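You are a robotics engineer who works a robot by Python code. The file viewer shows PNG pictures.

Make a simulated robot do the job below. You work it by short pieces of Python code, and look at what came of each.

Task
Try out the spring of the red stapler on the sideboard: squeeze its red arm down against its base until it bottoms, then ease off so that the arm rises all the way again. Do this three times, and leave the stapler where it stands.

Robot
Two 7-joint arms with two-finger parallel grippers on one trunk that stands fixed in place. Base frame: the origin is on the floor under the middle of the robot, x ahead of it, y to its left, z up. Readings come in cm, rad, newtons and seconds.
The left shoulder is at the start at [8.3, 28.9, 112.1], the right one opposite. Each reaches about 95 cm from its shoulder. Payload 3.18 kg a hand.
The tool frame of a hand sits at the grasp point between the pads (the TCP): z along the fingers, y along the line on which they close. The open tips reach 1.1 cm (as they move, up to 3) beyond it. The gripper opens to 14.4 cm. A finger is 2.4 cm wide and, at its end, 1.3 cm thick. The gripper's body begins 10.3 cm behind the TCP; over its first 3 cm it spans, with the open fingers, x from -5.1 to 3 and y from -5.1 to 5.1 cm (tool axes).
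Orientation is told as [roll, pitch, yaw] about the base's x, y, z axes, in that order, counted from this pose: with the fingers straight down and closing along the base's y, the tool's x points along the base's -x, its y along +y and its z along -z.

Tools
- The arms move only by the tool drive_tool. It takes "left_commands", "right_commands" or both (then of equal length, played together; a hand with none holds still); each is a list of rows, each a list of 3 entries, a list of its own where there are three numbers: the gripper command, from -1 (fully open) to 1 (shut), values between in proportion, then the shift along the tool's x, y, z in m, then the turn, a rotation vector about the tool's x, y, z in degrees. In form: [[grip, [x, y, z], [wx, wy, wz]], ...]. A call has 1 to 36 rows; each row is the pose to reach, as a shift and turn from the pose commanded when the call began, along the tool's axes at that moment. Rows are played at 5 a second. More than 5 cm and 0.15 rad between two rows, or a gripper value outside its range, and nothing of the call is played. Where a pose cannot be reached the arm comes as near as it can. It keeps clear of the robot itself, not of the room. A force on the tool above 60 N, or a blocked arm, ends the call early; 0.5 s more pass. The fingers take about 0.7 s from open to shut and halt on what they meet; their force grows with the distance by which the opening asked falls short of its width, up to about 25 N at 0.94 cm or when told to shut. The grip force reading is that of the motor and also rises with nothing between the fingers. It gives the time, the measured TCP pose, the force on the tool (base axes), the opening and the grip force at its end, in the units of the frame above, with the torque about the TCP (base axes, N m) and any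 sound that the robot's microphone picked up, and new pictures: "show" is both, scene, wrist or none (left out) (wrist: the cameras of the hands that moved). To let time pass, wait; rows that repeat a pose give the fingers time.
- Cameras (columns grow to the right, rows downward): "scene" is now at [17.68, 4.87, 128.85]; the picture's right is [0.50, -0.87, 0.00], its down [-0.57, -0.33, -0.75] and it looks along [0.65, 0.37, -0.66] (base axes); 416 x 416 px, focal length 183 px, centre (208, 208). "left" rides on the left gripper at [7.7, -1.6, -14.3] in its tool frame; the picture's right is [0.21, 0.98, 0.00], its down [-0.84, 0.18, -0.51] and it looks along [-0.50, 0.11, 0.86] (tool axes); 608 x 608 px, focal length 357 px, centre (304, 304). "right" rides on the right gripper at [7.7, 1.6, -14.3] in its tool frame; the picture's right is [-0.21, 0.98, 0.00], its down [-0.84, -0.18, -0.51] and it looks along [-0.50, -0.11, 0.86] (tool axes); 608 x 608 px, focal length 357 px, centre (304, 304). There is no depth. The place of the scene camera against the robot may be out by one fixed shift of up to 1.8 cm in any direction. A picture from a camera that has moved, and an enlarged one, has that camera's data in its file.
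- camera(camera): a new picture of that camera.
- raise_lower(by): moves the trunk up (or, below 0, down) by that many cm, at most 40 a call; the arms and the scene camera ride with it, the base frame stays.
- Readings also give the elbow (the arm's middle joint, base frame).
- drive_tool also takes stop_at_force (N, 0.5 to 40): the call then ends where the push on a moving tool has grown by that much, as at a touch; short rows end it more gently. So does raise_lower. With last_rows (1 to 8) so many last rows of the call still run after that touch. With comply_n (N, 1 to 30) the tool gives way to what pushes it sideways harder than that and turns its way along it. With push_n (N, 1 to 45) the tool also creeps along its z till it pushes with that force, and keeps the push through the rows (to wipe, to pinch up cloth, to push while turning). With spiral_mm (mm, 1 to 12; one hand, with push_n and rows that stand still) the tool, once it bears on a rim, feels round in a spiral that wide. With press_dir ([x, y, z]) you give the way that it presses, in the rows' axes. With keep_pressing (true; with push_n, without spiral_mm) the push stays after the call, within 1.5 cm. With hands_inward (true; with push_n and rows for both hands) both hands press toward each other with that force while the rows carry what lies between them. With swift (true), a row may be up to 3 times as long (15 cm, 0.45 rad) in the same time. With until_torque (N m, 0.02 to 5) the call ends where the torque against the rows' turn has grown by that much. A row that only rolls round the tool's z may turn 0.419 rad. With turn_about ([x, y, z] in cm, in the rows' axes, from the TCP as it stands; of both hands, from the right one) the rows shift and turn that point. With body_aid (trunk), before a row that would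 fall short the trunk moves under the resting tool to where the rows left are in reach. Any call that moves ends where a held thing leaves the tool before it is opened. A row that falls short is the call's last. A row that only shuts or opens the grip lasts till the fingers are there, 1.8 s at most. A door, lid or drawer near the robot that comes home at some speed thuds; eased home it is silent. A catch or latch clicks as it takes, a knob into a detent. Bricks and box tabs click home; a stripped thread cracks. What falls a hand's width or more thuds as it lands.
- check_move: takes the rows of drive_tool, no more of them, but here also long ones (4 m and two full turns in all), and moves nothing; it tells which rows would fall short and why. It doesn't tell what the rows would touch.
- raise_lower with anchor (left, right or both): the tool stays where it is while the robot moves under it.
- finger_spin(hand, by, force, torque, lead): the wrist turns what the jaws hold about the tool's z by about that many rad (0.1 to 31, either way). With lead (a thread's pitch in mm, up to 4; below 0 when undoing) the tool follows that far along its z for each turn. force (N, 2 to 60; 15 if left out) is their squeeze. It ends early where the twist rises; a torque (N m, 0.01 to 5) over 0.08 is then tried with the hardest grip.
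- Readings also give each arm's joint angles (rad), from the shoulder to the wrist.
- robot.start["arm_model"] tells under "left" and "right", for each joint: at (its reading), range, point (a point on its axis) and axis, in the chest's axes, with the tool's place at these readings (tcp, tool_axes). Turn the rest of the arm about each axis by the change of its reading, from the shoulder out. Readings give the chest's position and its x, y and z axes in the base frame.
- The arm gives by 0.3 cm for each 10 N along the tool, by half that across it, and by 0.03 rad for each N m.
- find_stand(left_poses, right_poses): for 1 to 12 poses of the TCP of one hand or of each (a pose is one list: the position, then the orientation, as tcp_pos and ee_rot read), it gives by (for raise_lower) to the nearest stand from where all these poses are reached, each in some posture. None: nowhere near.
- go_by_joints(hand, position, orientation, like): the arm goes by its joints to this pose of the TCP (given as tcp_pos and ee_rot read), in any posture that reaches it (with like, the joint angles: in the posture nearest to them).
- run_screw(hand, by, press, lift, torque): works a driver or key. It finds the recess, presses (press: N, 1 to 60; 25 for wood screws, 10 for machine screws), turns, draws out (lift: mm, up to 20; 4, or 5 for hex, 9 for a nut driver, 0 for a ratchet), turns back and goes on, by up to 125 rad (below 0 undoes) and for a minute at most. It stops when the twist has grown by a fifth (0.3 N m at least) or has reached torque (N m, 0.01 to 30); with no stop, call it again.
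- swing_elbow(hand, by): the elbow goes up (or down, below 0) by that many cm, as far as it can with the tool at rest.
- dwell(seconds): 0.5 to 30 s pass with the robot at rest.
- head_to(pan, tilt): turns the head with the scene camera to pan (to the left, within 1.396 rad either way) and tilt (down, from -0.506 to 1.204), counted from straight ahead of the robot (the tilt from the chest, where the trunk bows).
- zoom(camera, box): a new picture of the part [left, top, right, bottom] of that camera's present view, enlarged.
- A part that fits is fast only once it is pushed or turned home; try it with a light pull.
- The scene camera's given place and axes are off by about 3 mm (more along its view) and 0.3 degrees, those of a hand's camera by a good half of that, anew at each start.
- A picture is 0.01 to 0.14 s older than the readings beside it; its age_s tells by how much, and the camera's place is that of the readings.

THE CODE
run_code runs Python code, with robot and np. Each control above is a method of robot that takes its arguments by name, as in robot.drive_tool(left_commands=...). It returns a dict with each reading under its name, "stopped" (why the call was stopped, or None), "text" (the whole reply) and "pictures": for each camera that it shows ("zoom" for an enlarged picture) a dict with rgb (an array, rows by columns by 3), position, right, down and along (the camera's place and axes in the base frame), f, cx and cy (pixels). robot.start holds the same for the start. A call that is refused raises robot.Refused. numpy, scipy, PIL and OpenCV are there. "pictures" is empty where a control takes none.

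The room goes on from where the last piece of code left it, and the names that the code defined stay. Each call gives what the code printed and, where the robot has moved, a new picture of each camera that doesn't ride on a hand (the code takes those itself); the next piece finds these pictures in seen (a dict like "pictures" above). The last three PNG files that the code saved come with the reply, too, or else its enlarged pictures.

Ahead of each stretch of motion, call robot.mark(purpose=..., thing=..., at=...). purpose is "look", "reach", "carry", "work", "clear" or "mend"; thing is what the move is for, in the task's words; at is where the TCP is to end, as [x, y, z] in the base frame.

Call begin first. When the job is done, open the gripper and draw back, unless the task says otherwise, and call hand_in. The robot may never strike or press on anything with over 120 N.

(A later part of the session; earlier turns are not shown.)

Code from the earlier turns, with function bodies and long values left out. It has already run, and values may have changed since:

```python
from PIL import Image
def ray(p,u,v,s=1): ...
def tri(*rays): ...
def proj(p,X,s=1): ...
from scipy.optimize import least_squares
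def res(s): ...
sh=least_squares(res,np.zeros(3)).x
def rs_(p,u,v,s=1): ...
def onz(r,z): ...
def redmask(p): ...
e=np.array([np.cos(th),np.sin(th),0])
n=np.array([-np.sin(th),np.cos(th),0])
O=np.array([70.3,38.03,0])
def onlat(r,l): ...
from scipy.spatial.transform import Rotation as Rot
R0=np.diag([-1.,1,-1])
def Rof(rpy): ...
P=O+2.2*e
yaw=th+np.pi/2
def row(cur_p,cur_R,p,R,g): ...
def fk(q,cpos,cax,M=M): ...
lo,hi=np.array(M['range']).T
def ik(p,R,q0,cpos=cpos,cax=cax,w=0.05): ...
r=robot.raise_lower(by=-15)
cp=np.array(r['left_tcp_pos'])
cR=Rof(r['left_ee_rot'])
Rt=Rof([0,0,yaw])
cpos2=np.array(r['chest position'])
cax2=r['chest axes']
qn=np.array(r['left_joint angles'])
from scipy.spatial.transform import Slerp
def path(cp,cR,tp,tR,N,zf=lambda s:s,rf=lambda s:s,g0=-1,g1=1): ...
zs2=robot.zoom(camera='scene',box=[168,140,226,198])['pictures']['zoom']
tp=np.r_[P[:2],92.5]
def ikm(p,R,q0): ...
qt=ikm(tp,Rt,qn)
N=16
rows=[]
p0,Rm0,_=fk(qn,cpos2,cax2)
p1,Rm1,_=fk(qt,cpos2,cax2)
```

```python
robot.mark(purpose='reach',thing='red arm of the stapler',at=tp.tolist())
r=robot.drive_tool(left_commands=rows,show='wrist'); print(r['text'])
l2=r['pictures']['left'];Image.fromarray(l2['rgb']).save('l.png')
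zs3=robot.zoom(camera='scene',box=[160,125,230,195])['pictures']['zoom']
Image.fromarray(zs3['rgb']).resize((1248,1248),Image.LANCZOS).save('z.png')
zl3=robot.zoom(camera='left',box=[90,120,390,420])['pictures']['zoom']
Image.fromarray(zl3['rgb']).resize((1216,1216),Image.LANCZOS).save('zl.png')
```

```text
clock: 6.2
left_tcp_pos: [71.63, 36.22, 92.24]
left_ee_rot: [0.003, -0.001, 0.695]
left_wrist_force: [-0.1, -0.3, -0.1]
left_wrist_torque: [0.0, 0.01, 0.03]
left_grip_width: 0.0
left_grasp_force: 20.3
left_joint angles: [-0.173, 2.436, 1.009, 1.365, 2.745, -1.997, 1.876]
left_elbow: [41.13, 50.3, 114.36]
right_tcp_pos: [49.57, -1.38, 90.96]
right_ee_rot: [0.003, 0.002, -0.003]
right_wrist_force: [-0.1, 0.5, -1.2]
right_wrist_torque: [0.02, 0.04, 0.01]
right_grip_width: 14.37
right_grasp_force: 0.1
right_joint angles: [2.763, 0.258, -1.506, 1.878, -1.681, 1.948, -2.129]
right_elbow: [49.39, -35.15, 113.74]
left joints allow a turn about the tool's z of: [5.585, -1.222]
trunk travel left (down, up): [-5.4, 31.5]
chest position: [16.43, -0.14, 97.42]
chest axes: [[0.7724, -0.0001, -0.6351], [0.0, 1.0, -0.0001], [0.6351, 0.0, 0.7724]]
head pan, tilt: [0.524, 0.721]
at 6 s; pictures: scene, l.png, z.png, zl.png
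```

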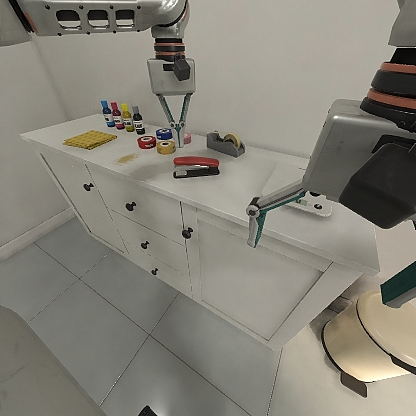

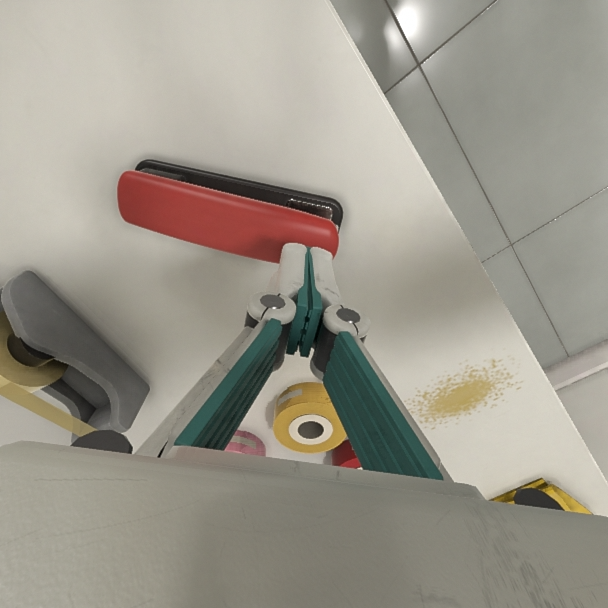

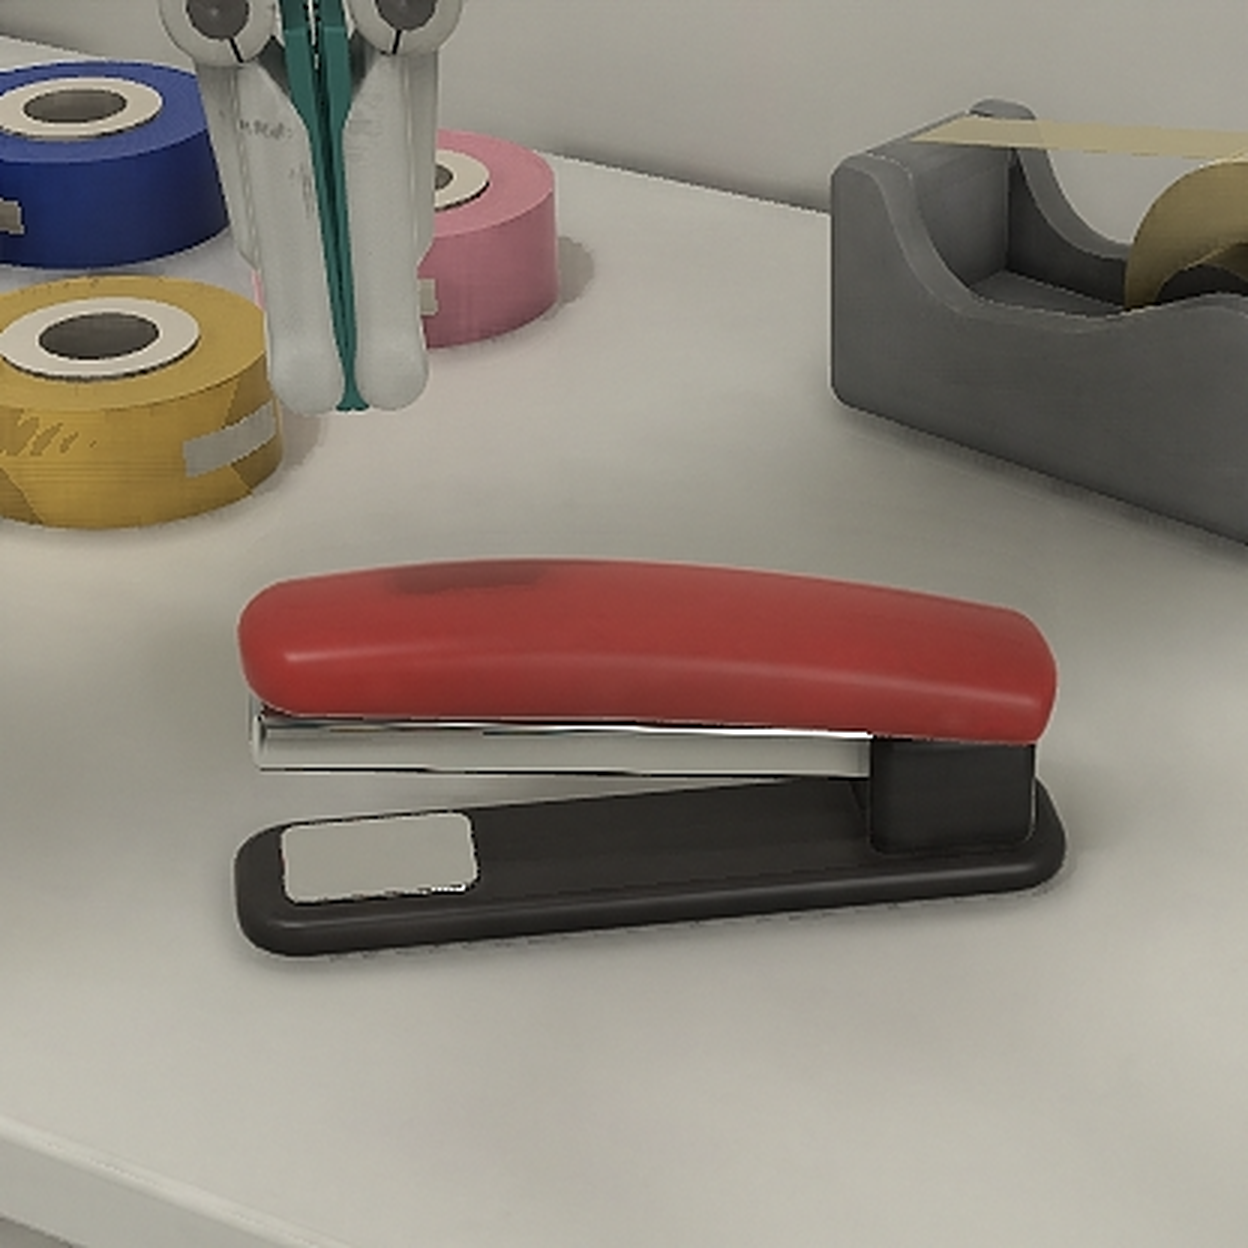

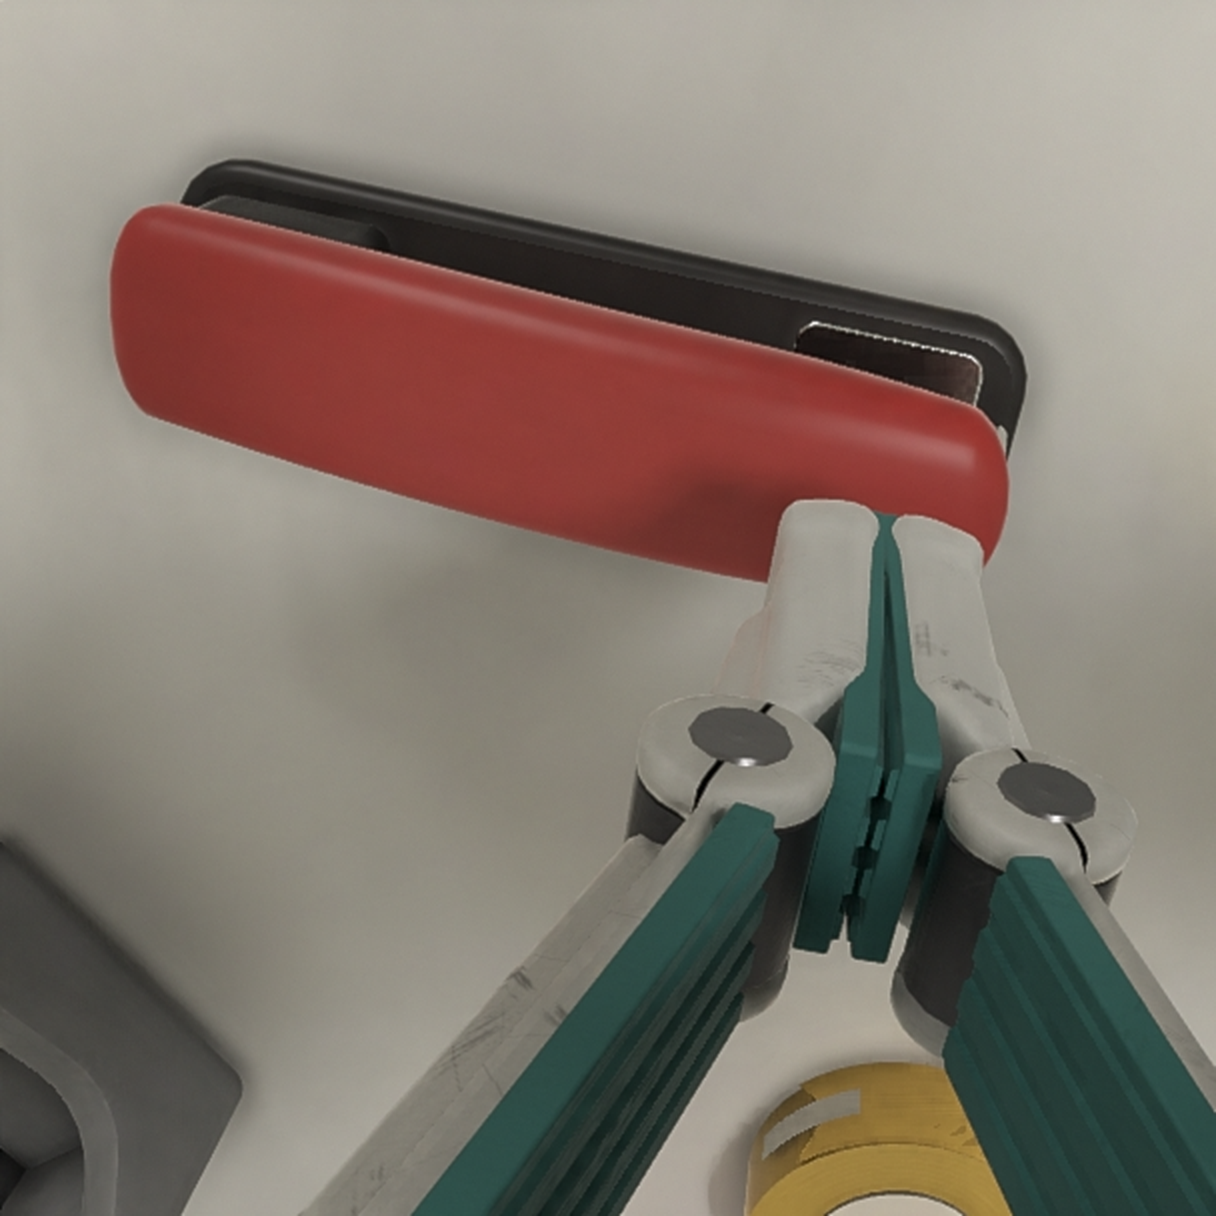

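```python
def loc(X): return np.array([(X-O)@e,(X-O)@n,X[2]])
for k,a,b in [('tip',(353,409),(887,514)),('anvil nf',(288,901),(981,360)),('anvil nb',(477,886),(806,323)),('mag top',(262,726),(1004,428))]:
    X,er=tri(rs_(zs3,*a,3),ray(zl3,*b,2));print(k,X,loc(X),er)
print('tcp',loc(np.array(r['left_tcp_pos'])))
print('red near edge',loc(onz(ray(zl3,760,342,2),84.5)),'far',loc(onz(ray(zl3,720,573,2),85.6)))
```

```text
tip [70.705 35.633 89.506] [ 2.1   -1.226 89.506] [0.03, 0.03]
anvil nf [69.563 37.244 80.661] [ 0.131 -1.069 80.661] [0.02, 0.02]
anvil nb [71.66  34.746 80.622] [ 3.393 -1.06  80.622] [0.03, 0.03]
mag top [69.585 37.401 84.013] [ 0.025 -0.952 84.013] [0.03, 0.03]
tcp [ 2.242 -0.139 92.24 ]
red near edge [ 4.065 -1.632 84.5  ] far [ 4.047  1.78  85.6  ]
at 6 s; pictures: none, as the robot has not moved
```

```python
def snap(name):
    p=robot.zoom(camera='scene',box=[160,125,230,195])['pictures']['zoom']
    Image.fromarray(p['rgb']).resize((1248,1248),Image.LANCZOS).save(name); return p
def brief(r):
    print(r['stopped'],{k:r[k] for k in ('clock','left_tcp_pos','left_ee_rot','left_wrist_force','left_wrist_torque','left_grip_width')})
    print([l for l in r['text'].split('\n') if not l.startswith(('left_','right_','chest','head','trunk','clock'))])
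robot.mark(purpose='work',thing='red arm of the stapler',at=[float(P[0]),float(P[1]),86.8])
ds=[0.5,1.0,1.5,2.0,2.5,3.0,3.35]+list(np.arange(3.6,6.61,0.2))
rows=[[1,[-0.0016*min(1,d/2.5),0,d/100],[0,0,0]] for d in map(float,ds)]
r=robot.drive_tool(left_commands=rows,stop_at_force=25,show='wrist'); brief(r)
Image.fromarray(r['pictures']['left']['rgb']).save('l.png')
d1=snap('z.png')
```

```text
stopped in row 23 (left hand): the force on the tool changed by as much as was asked; the commanded pose now lies on the row's line, as far along as the tool got {'clock': 11.6, 'left_tcp_pos': [71.65, 36.42, 86.95], 'left_ee_rot': [0.005, -0.002, 0.693], 'left_wrist_force': [-3.6, 2.8, 5.3], 'left_wrist_torque': [0.02, 0.08, 0.01], 'left_grip_width': 0.0}
["left joints allow a turn about the tool's z of: [5.585, -1.396]", 'heard: thud', "stopped in row 23 (left hand): the force on the tool changed by as much as was asked; the commanded pose now lies on the row's line, as far along as the tool got"]
at 12 s; pictures: scene, l.png, z.png
```

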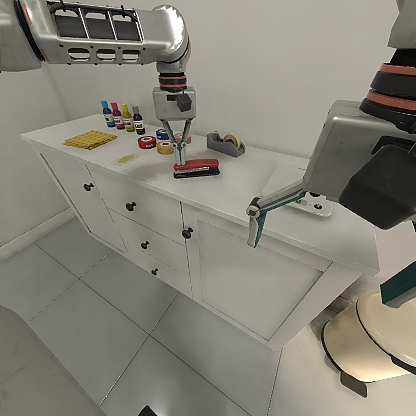

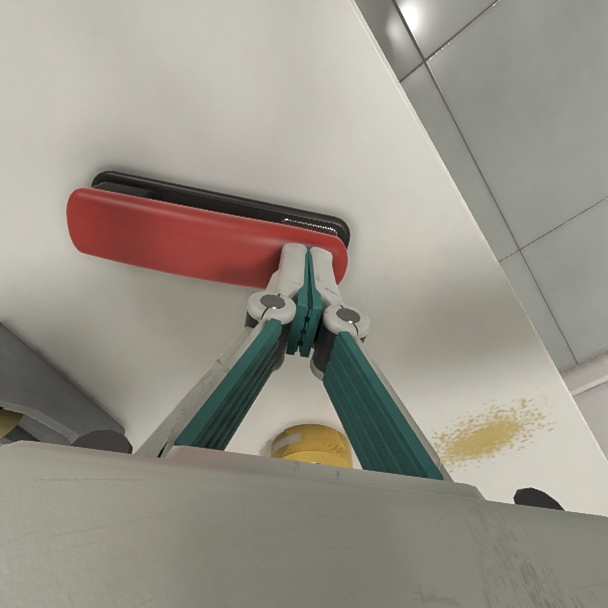

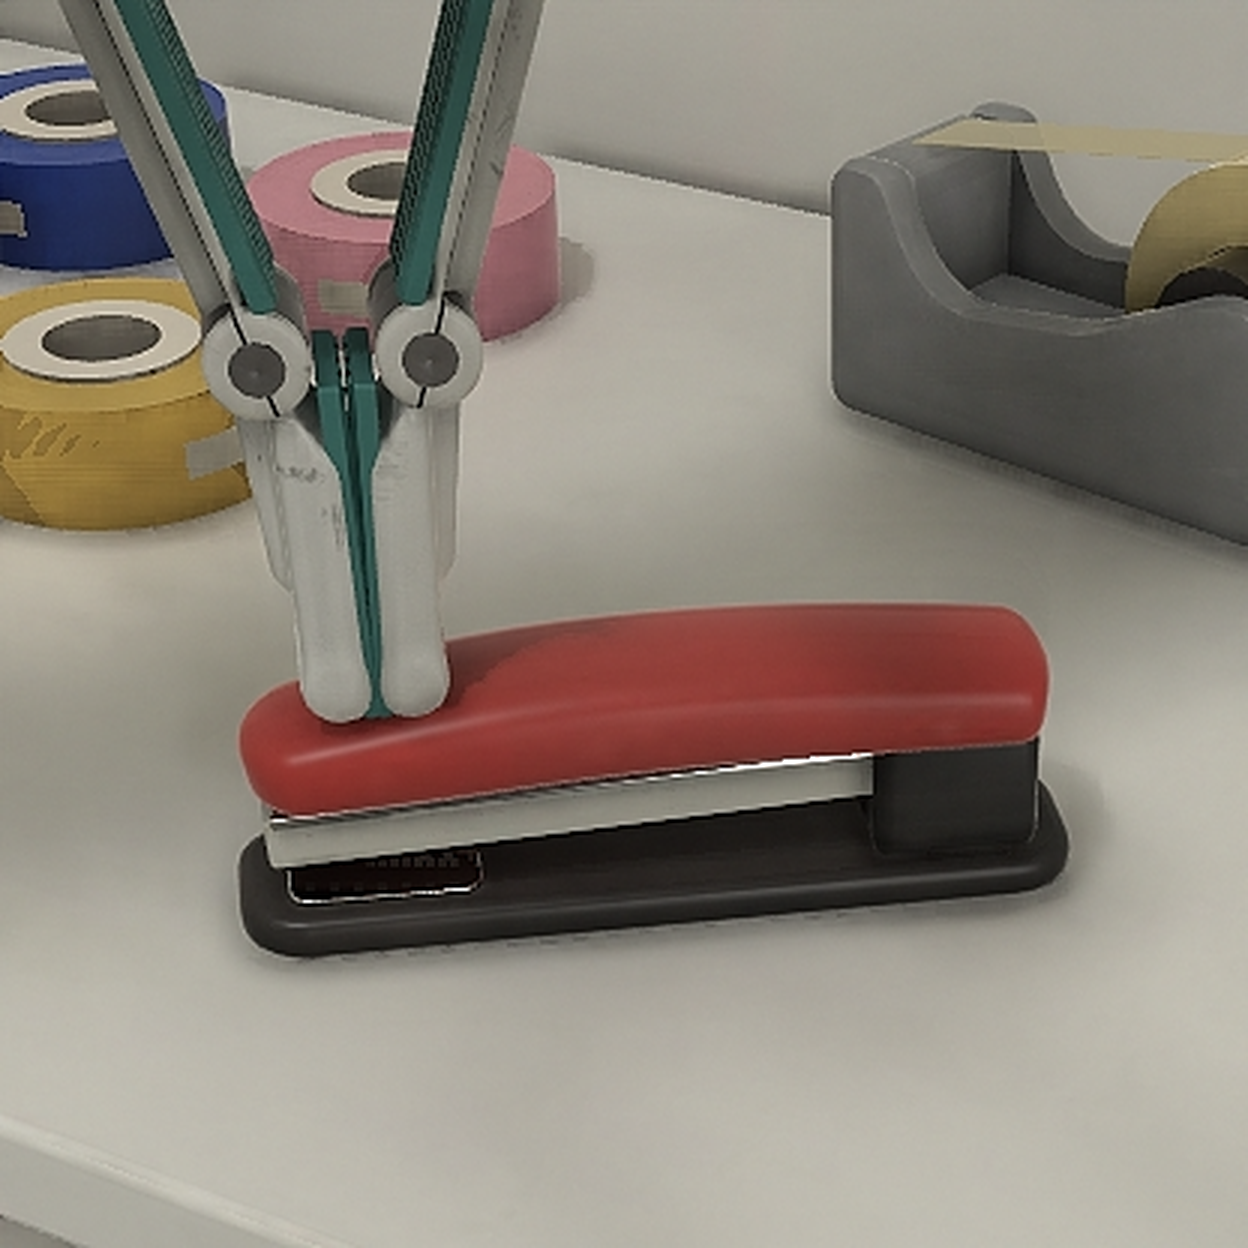

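```python
g=robot.zoom(camera='scene',box=[168,158,196,186])['pictures']['zoom']
Image.fromarray(g['rgb']).resize((1248,1248),Image.LANCZOS).save('z.png')
print('open',onlat(rs_(zs3,259,769,3),-0.9),onlat(rs_(zs3,868,776,3),-0.9))
print('now',onlat(rs_(d1,273,868,3),-0.9),onlat(rs_(d1,872,794,3),-0.9),'anvil',onlat(rs_(d1,300,902,3),-1.15))
```

```text
open [-0.09 83.18] [10.464 82.033]
now [-0.126 81.292] [10.499 81.72 ] anvil [ 0.267 80.717]
at 12 s; pictures: z.png
```

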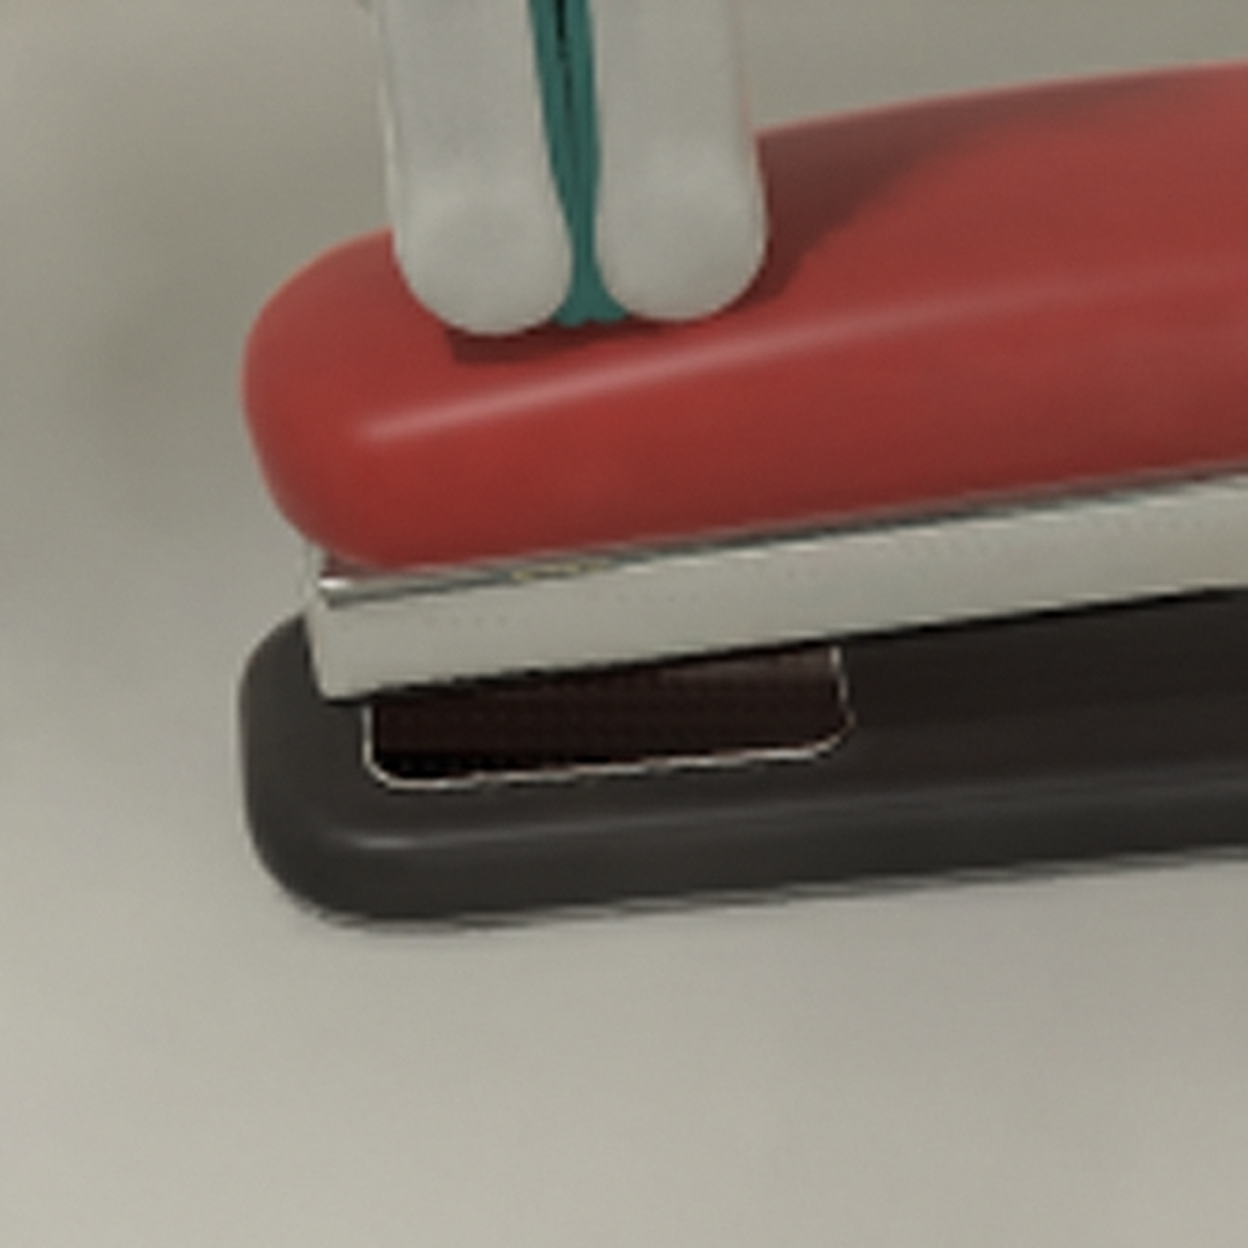

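```python
robot.mark(purpose='work',thing='red arm of the stapler',at=[71.55,36.55,86.5])
rows=[[1,[0,0.0015*d/1.1,d/100],[0,0,0]] for d in (0.25,0.5,0.75,0.95,1.1)]
r=robot.drive_tool(left_commands=rows); brief(r)
g=robot.zoom(camera='scene',box=[168,158,196,186])['pictures']['zoom']
Image.fromarray(g['rgb']).resize((1248,1248),Image.LANCZOS).save('g.png')
d2=snap('z.png')
```

```text
None {'clock': 12.9, 'left_tcp_pos': [71.71, 36.48, 86.8], 'left_ee_rot': [-0.004, -0.01, 0.692], 'left_wrist_force': [-4.6, 4.5, 26.2], 'left_wrist_torque': [0.02, 0.01, -0.03], 'left_grip_width': 0.0}
["left joints allow a turn about the tool's z of: [5.585, -1.396]"]
at 13 s; pictures: scene, g.png, z.png
```

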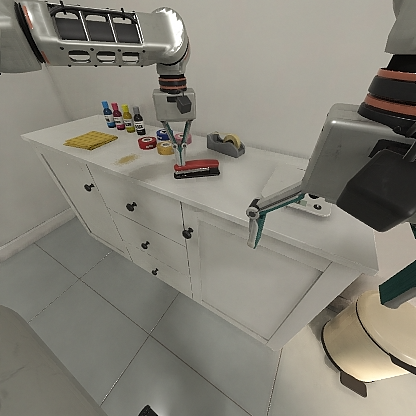

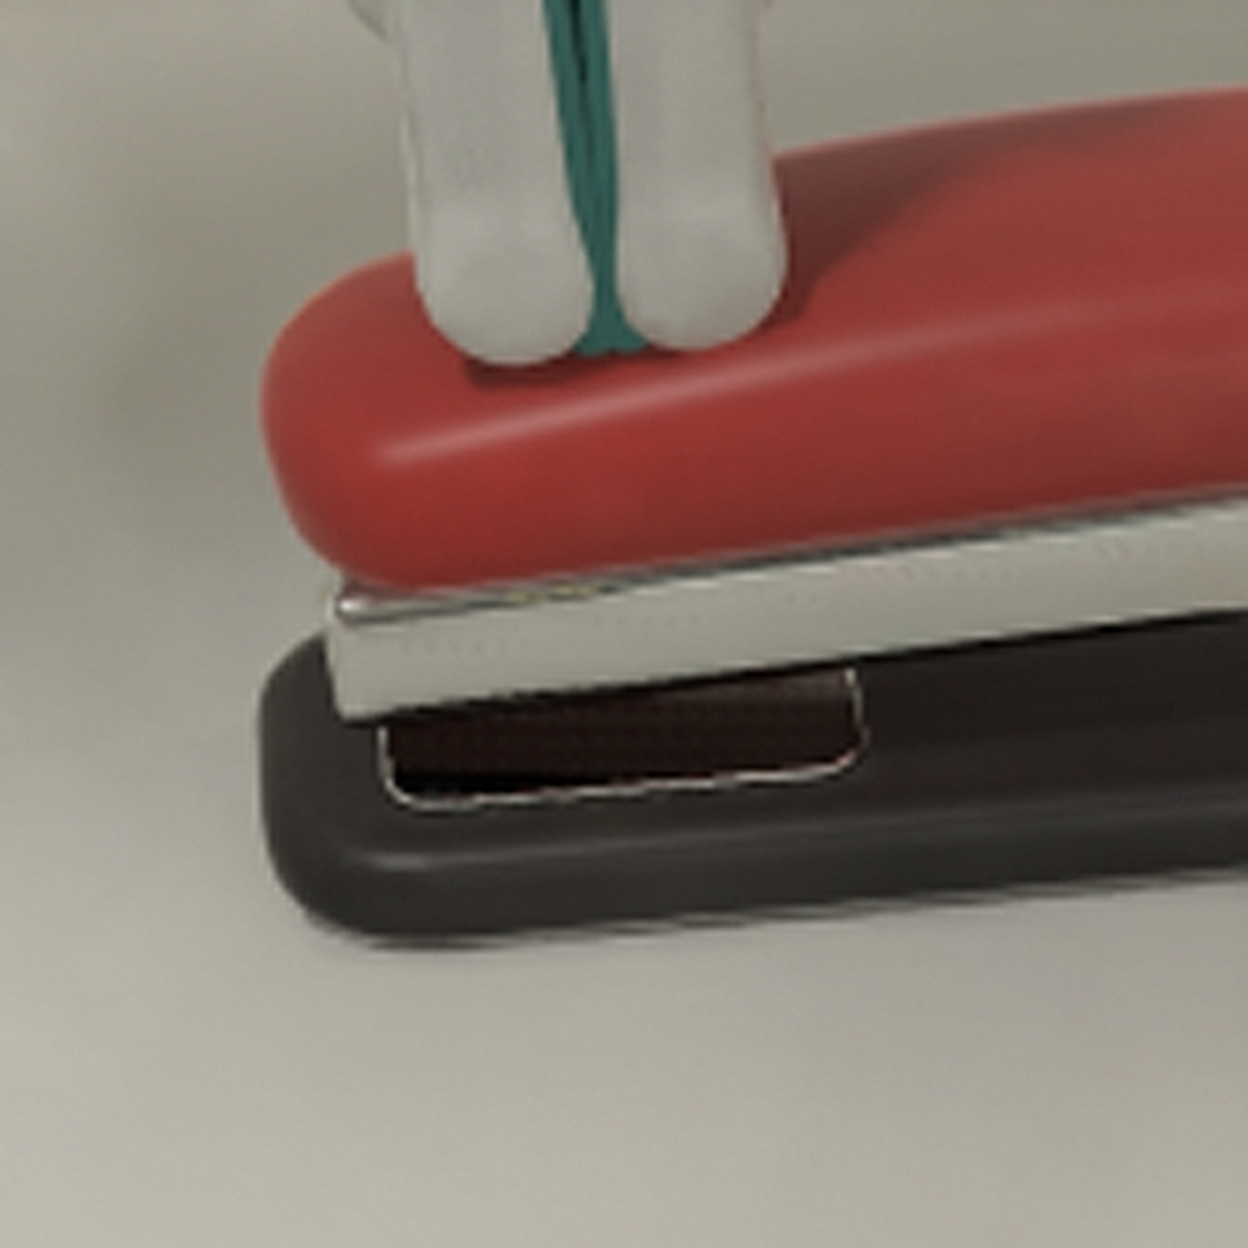

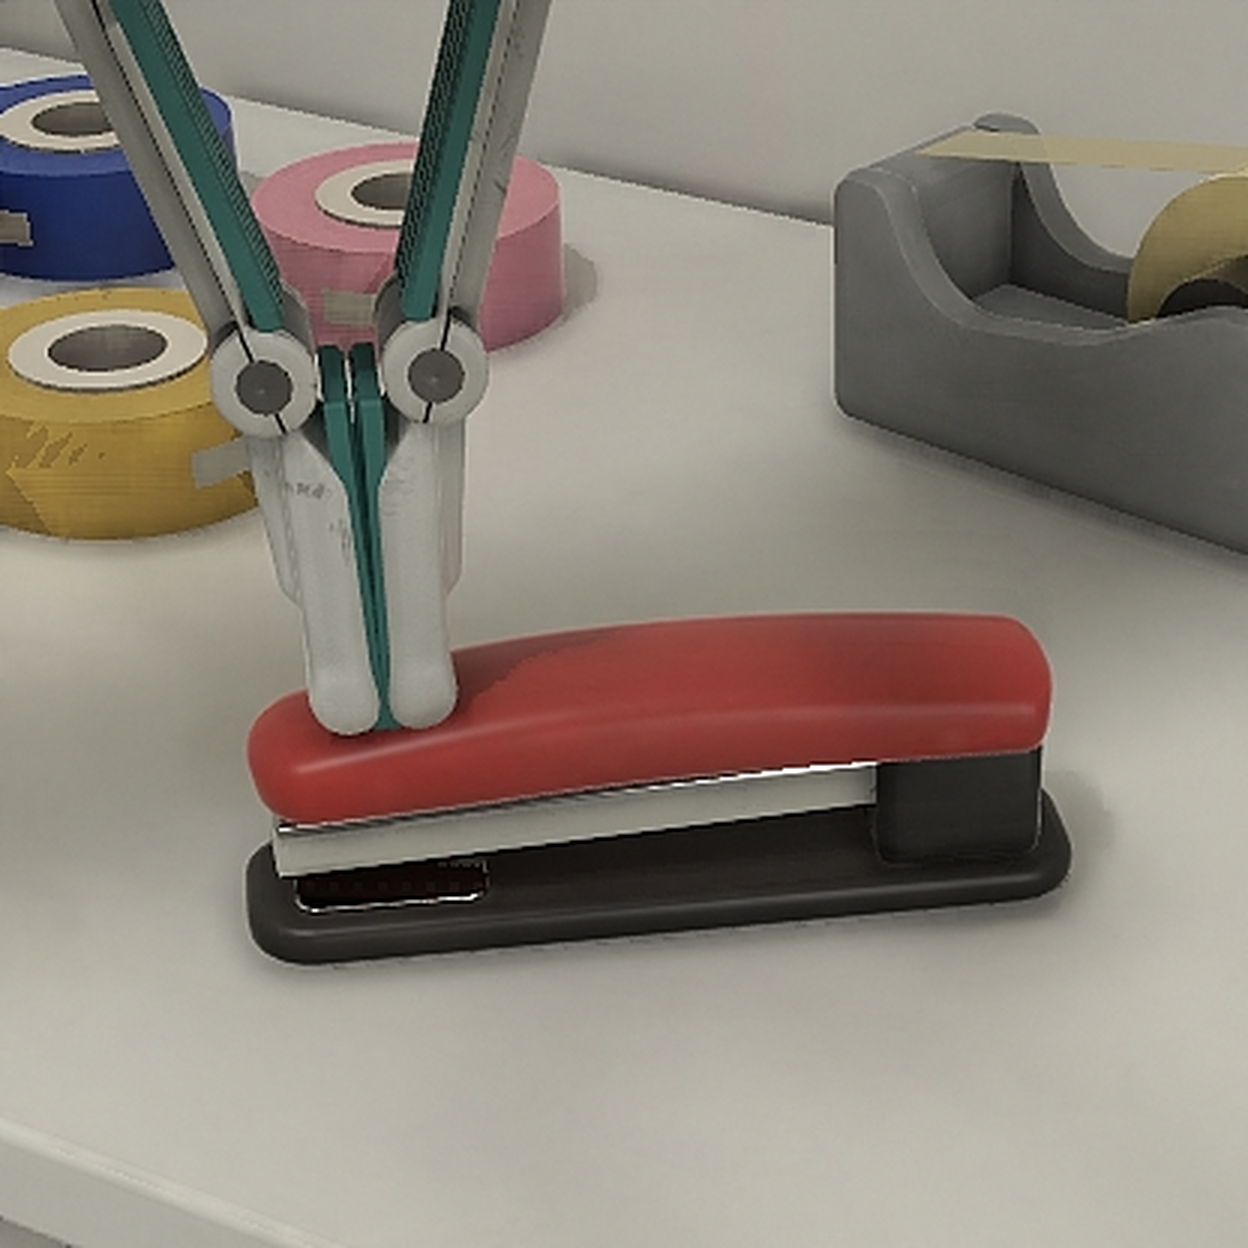

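```python
def stroke(ds,sign):
    # d: cm travelled; follow the arm's arc (0.35 cm toward the nose over the sprung part)
    out=[]
    for d in ds:
        depth=d if sign>0 else 3.6-d
        y=0.35*np.clip((depth-0.85)/1.5,0,1)
        out.append([1,[0,float(y if sign>0 else y-0.35)/100,sign*d/100],[0,0,0]])
    return out
robot.mark(purpose='work',thing='red arm of the stapler',at=[71.75,36.3,89.25])
r=robot.drive_tool(left_commands=stroke([0.3,0.75,1.2,1.6,2.0,2.35,2.7,3.05,3.4,3.6],-1)); brief(r)
u1=snap('z.png')
```

```text
None {'clock': 15.8, 'left_tcp_pos': [71.87, 36.24, 89.07], 'left_ee_rot': [0.001, -0.003, 0.695], 'left_wrist_force': [0.9, 0.8, -0.2], 'left_wrist_torque': [0.05, 0.0, -0.02], 'left_grip_width': 0.0}
["left joints allow a turn about the tool's z of: [5.585, -1.396]"]
at 16 s; pictures: scene, z.png
```

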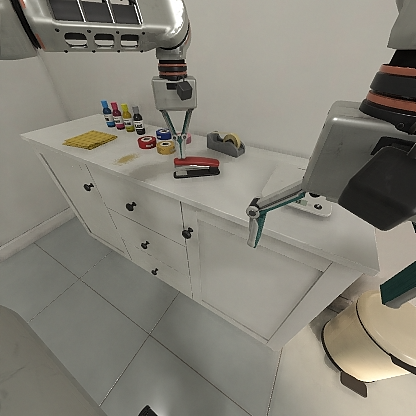

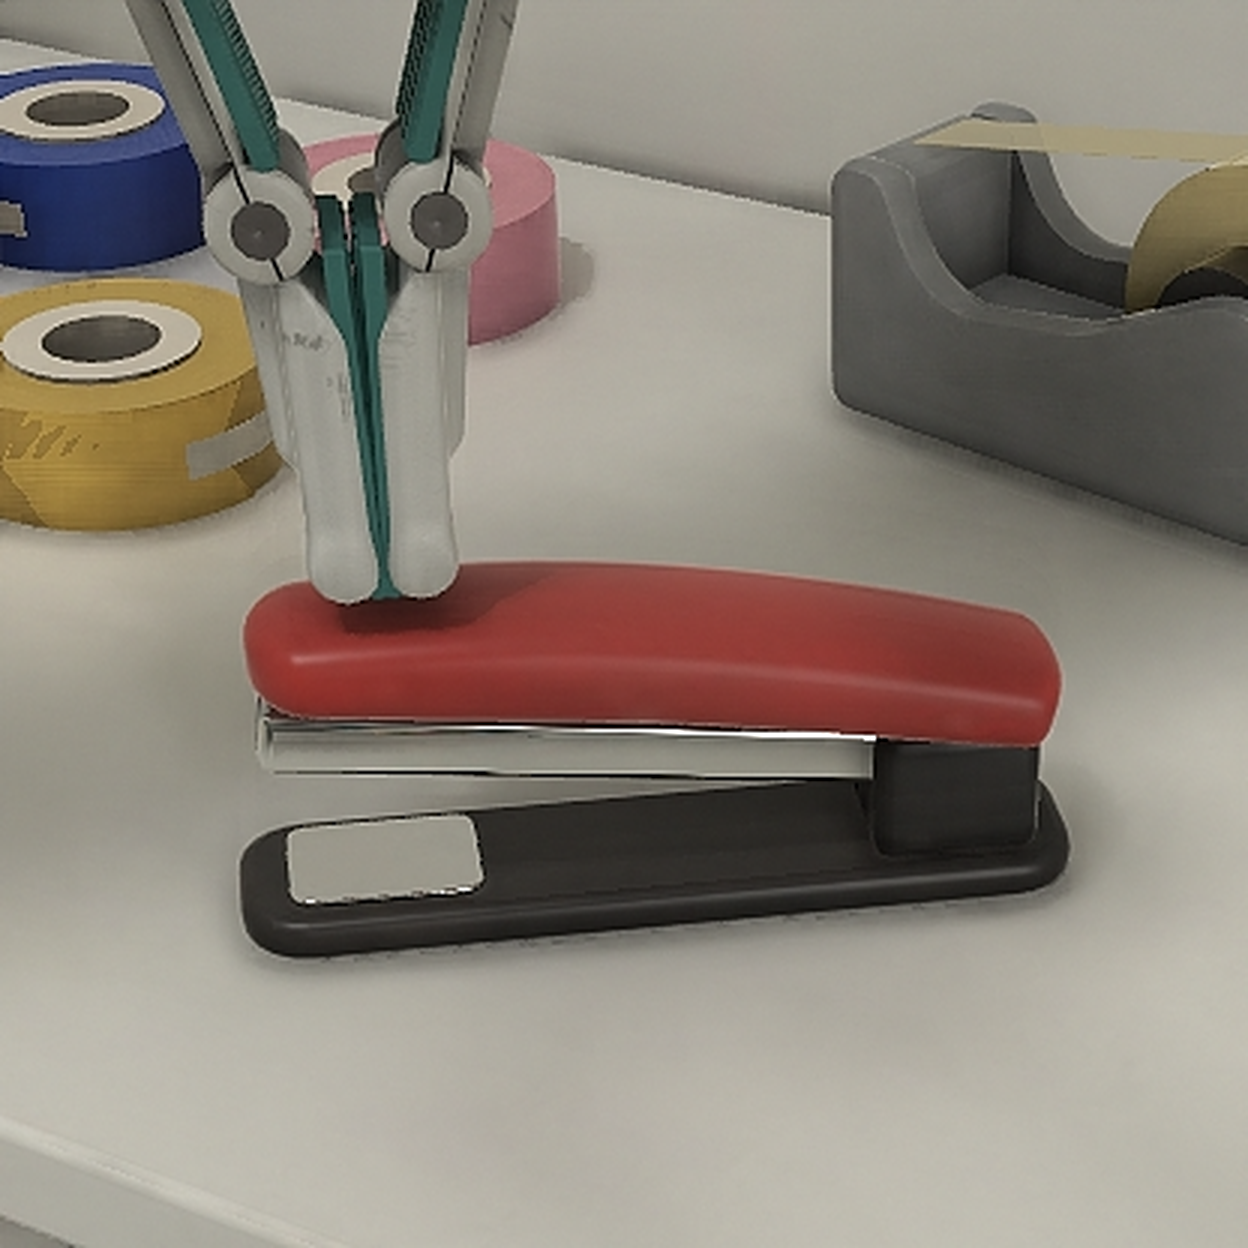

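```python
D=3.4
def stroke(ds,sign):
    out=[]
    for d in ds:
        depth=d if sign>0 else D-d
        y=0.35*np.clip((depth-0.6)/1.6,0,1)
        out.append([1,[0,float(y if sign>0 else y-0.35)/100,sign*d/100],[0,0,0]])
    return out
down=[0.2,0.55,0.9,1.25,1.6,1.9,2.15,2.4,2.65,2.95,3.2,3.4]
up=[0.3,0.75,1.2,1.6,2.0,2.4,2.8,3.15,3.4]
robot.mark(purpose='work',thing='red arm of the stapler',at=[71.7,36.5,86.8])
r=robot.drive_tool(left_commands=stroke(down,1)); brief(r)
d3=snap('d.png')
if r['stopped'] is None and r['left_wrist_force'][2]>15:
    robot.mark(purpose='work',thing='red arm of the stapler',at=[71.87,36.24,89.07])
    r=robot.drive_tool(left_commands=stroke(up,-1)); brief(r)
    u2=snap('u.png')
```

```text
None {'clock': 18.4, 'left_tcp_pos': [71.69, 36.54, 86.93], 'left_ee_rot': [-0.005, -0.012, 0.695], 'left_wrist_force': [0.9, 3.9, 24.2], 'left_wrist_torque': [0.04, -0.13, 0.03], 'left_grip_width': 0.0}
["left joints allow a turn about the tool's z of: [5.585, -1.396]", 'heard: thud']
None {'clock': 20.6, 'left_tcp_pos': [71.93, 36.27, 89.22], 'left_ee_rot': [0.001, -0.005, 0.694], 'left_wrist_force': [-1.0, -0.1, -0.9], 'left_wrist_torque': [0.0, -0.02, 0.01], 'left_grip_width': 0.0}
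["left joints allow a turn about the tool's z of: [5.585, -1.396]"]
at 21 s; pictures: scene, d.png, u.png
```

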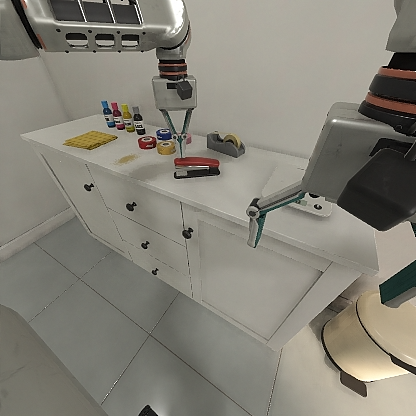

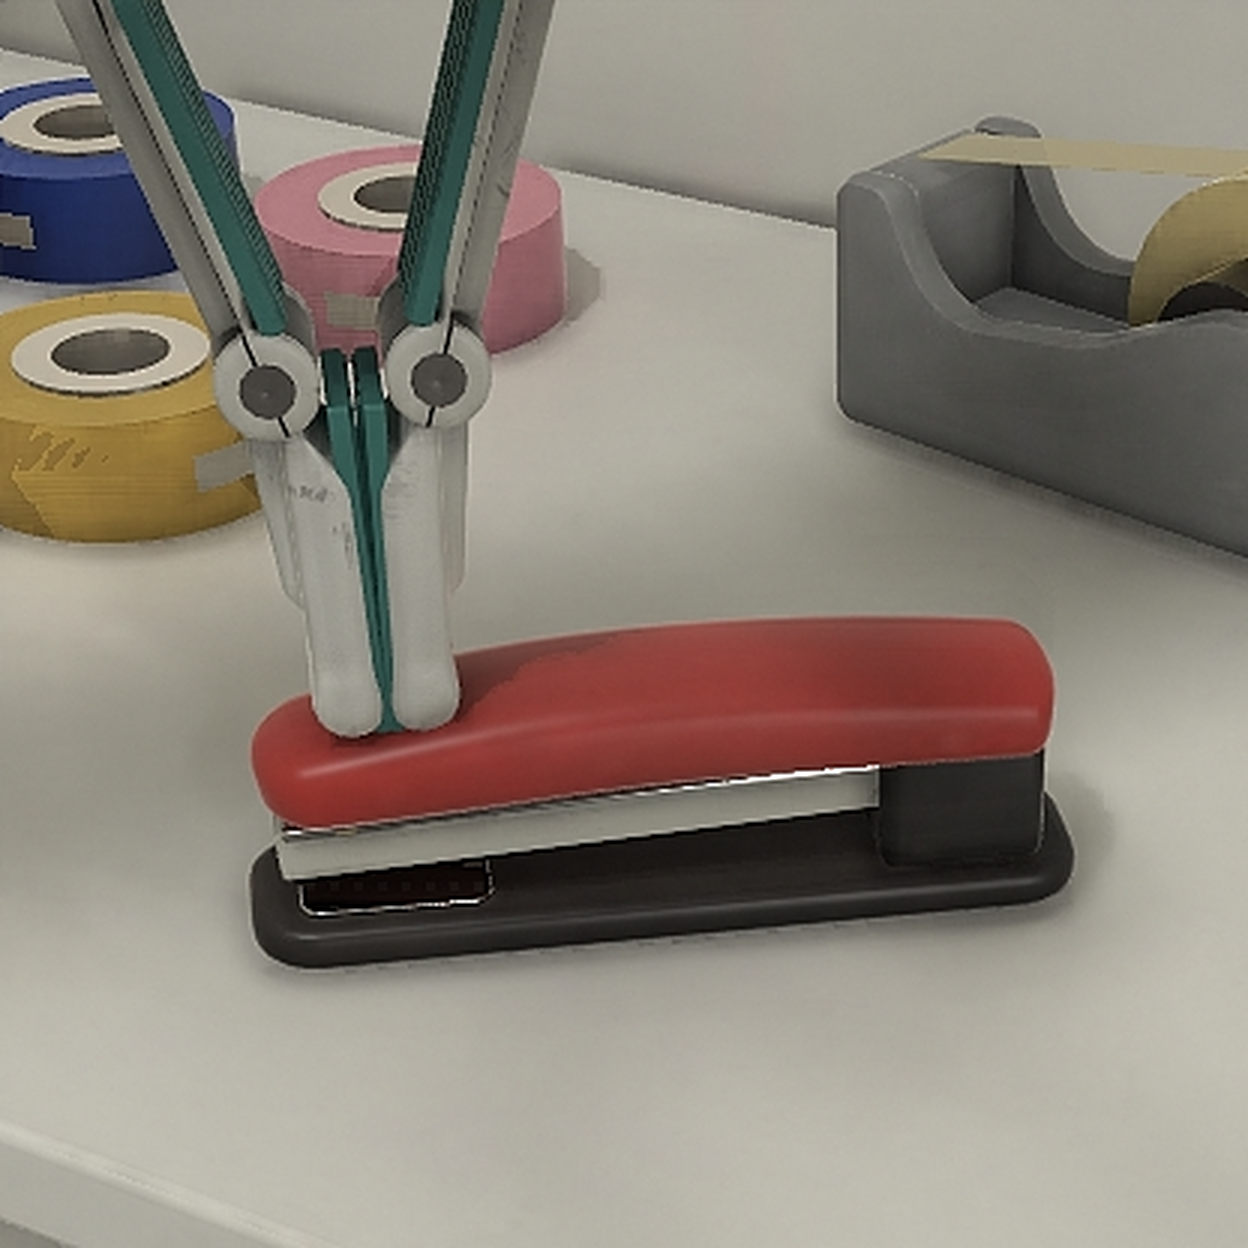

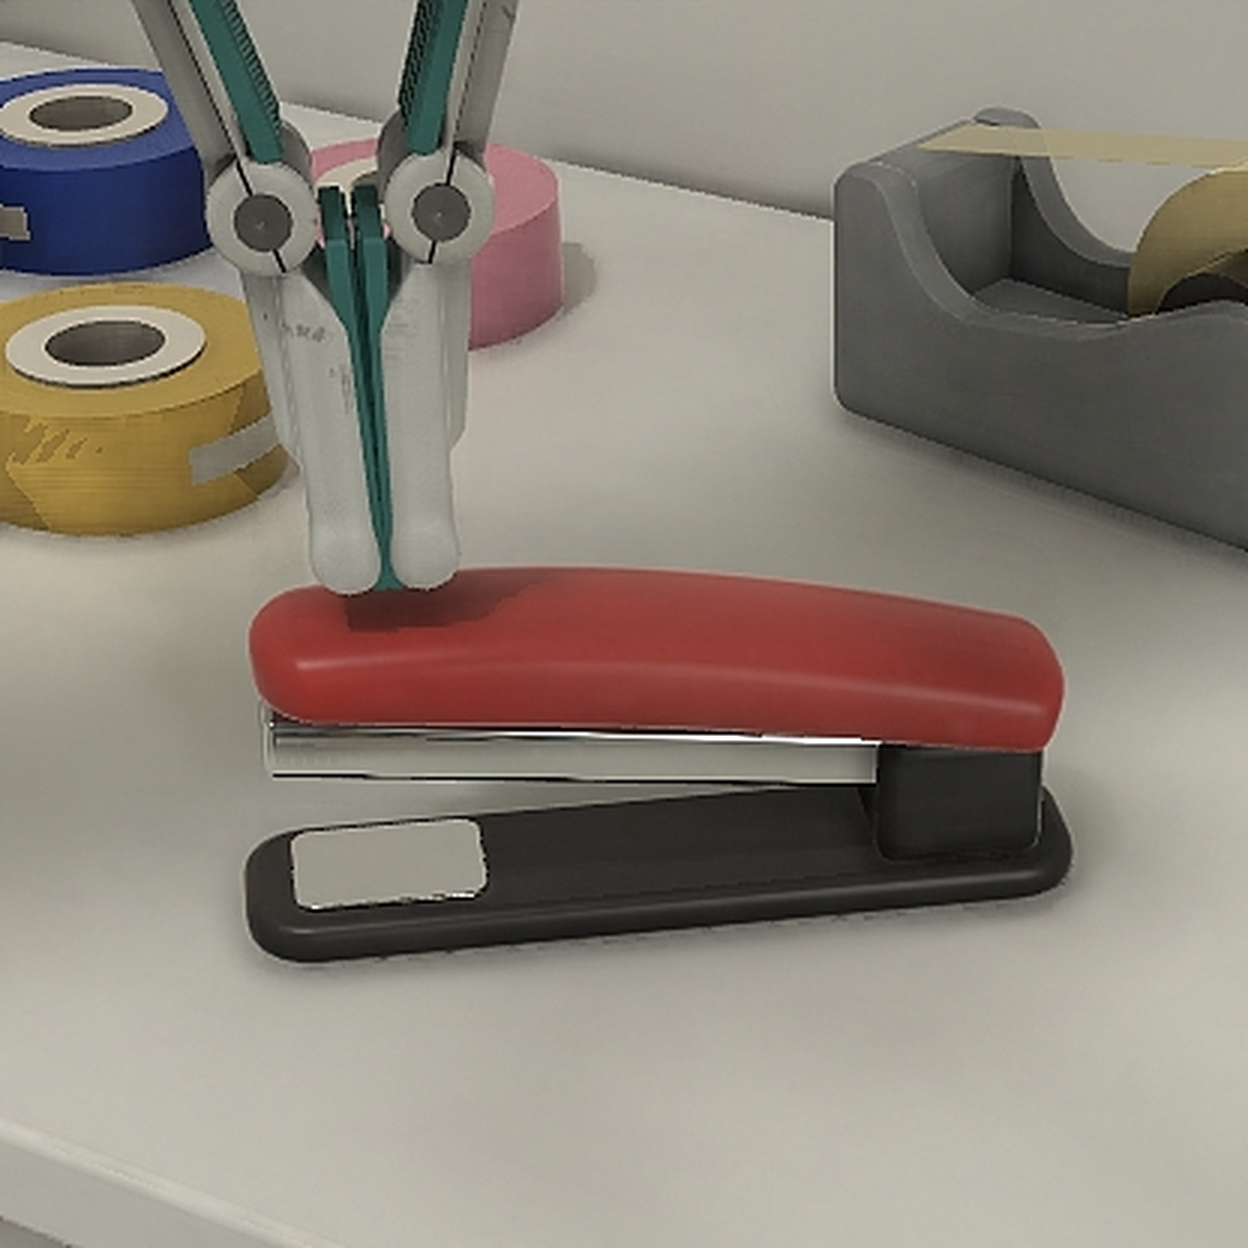

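```python
robot.mark(purpose='work',thing='red arm of the stapler',at=[71.7,36.5,86.9])
r=robot.drive_tool(left_commands=stroke(down,1)); brief(r)
d4=snap('d.png')
if r['stopped'] is None and r['left_wrist_force'][2]>15:
    robot.mark(purpose='work',thing='red arm of the stapler',at=[71.9,36.25,89.2])
    r=robot.drive_tool(left_commands=stroke(up,-1)); brief(r)
    u3=snap('u.png')
    cp=np.array(r['left_tcp_pos']);cR=Rof(r['left_ee_rot'])
    for tgt,rp in [([62,42,97],[0.15,-0.03,0.55]),([62,42,97],[0,0,yaw]),([64,40,97],[0.1,-0.1,yaw])]:
        rows,ps=path(cp,cR,tgt,Rof(rp),10,zf=lambda s:1-(1-s)**2.5)
        print(tgt,rp,robot.check_move(left_commands=rows)['text'])
```

```text
None {'clock': 23.2, 'left_tcp_pos': [71.82, 36.4, 86.76], 'left_ee_rot': [-0.003, -0.01, 0.696], 'left_wrist_force': [0.5, 0.9, 19.8], 'left_wrist_torque': [-0.03, -0.1, -0.03], 'left_grip_width': 0.0}
["left joints allow a turn about the tool's z of: [5.585, -1.396]", 'heard: thud']
None {'clock': 25.5, 'left_tcp_pos': [72.02, 36.19, 89.14], 'left_ee_rot': [0.001, -0.006, 0.693], 'left_wrist_force': [0.3, -0.1, 0.1], 'left_wrist_torque': [0.02, -0.03, -0.01], 'left_grip_width': 0.0}
["left joints allow a turn about the tool's z of: [5.585, -1.396]"]
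[62, 42, 97] [0.15, -0.03, 0.55] left hand would fall short: row 7, 8, 9, 10 (row 7: joint 5 at its end (1 is at the shoulder); short by 0.8 cm and 0.017 rad; another posture of the arm reaches the last pose; with body_aid the robot looks for a place from which the rows are in reach)
[62, 42, 97] [0, 0, np.float64(0.6956882398449397)] every row is in reach
[64, 40, 97] [0.1, -0.1, np.float64(0.6956882398449397)] every row is in reach
at 26 s; pictures: scene, d.png, u.png
```

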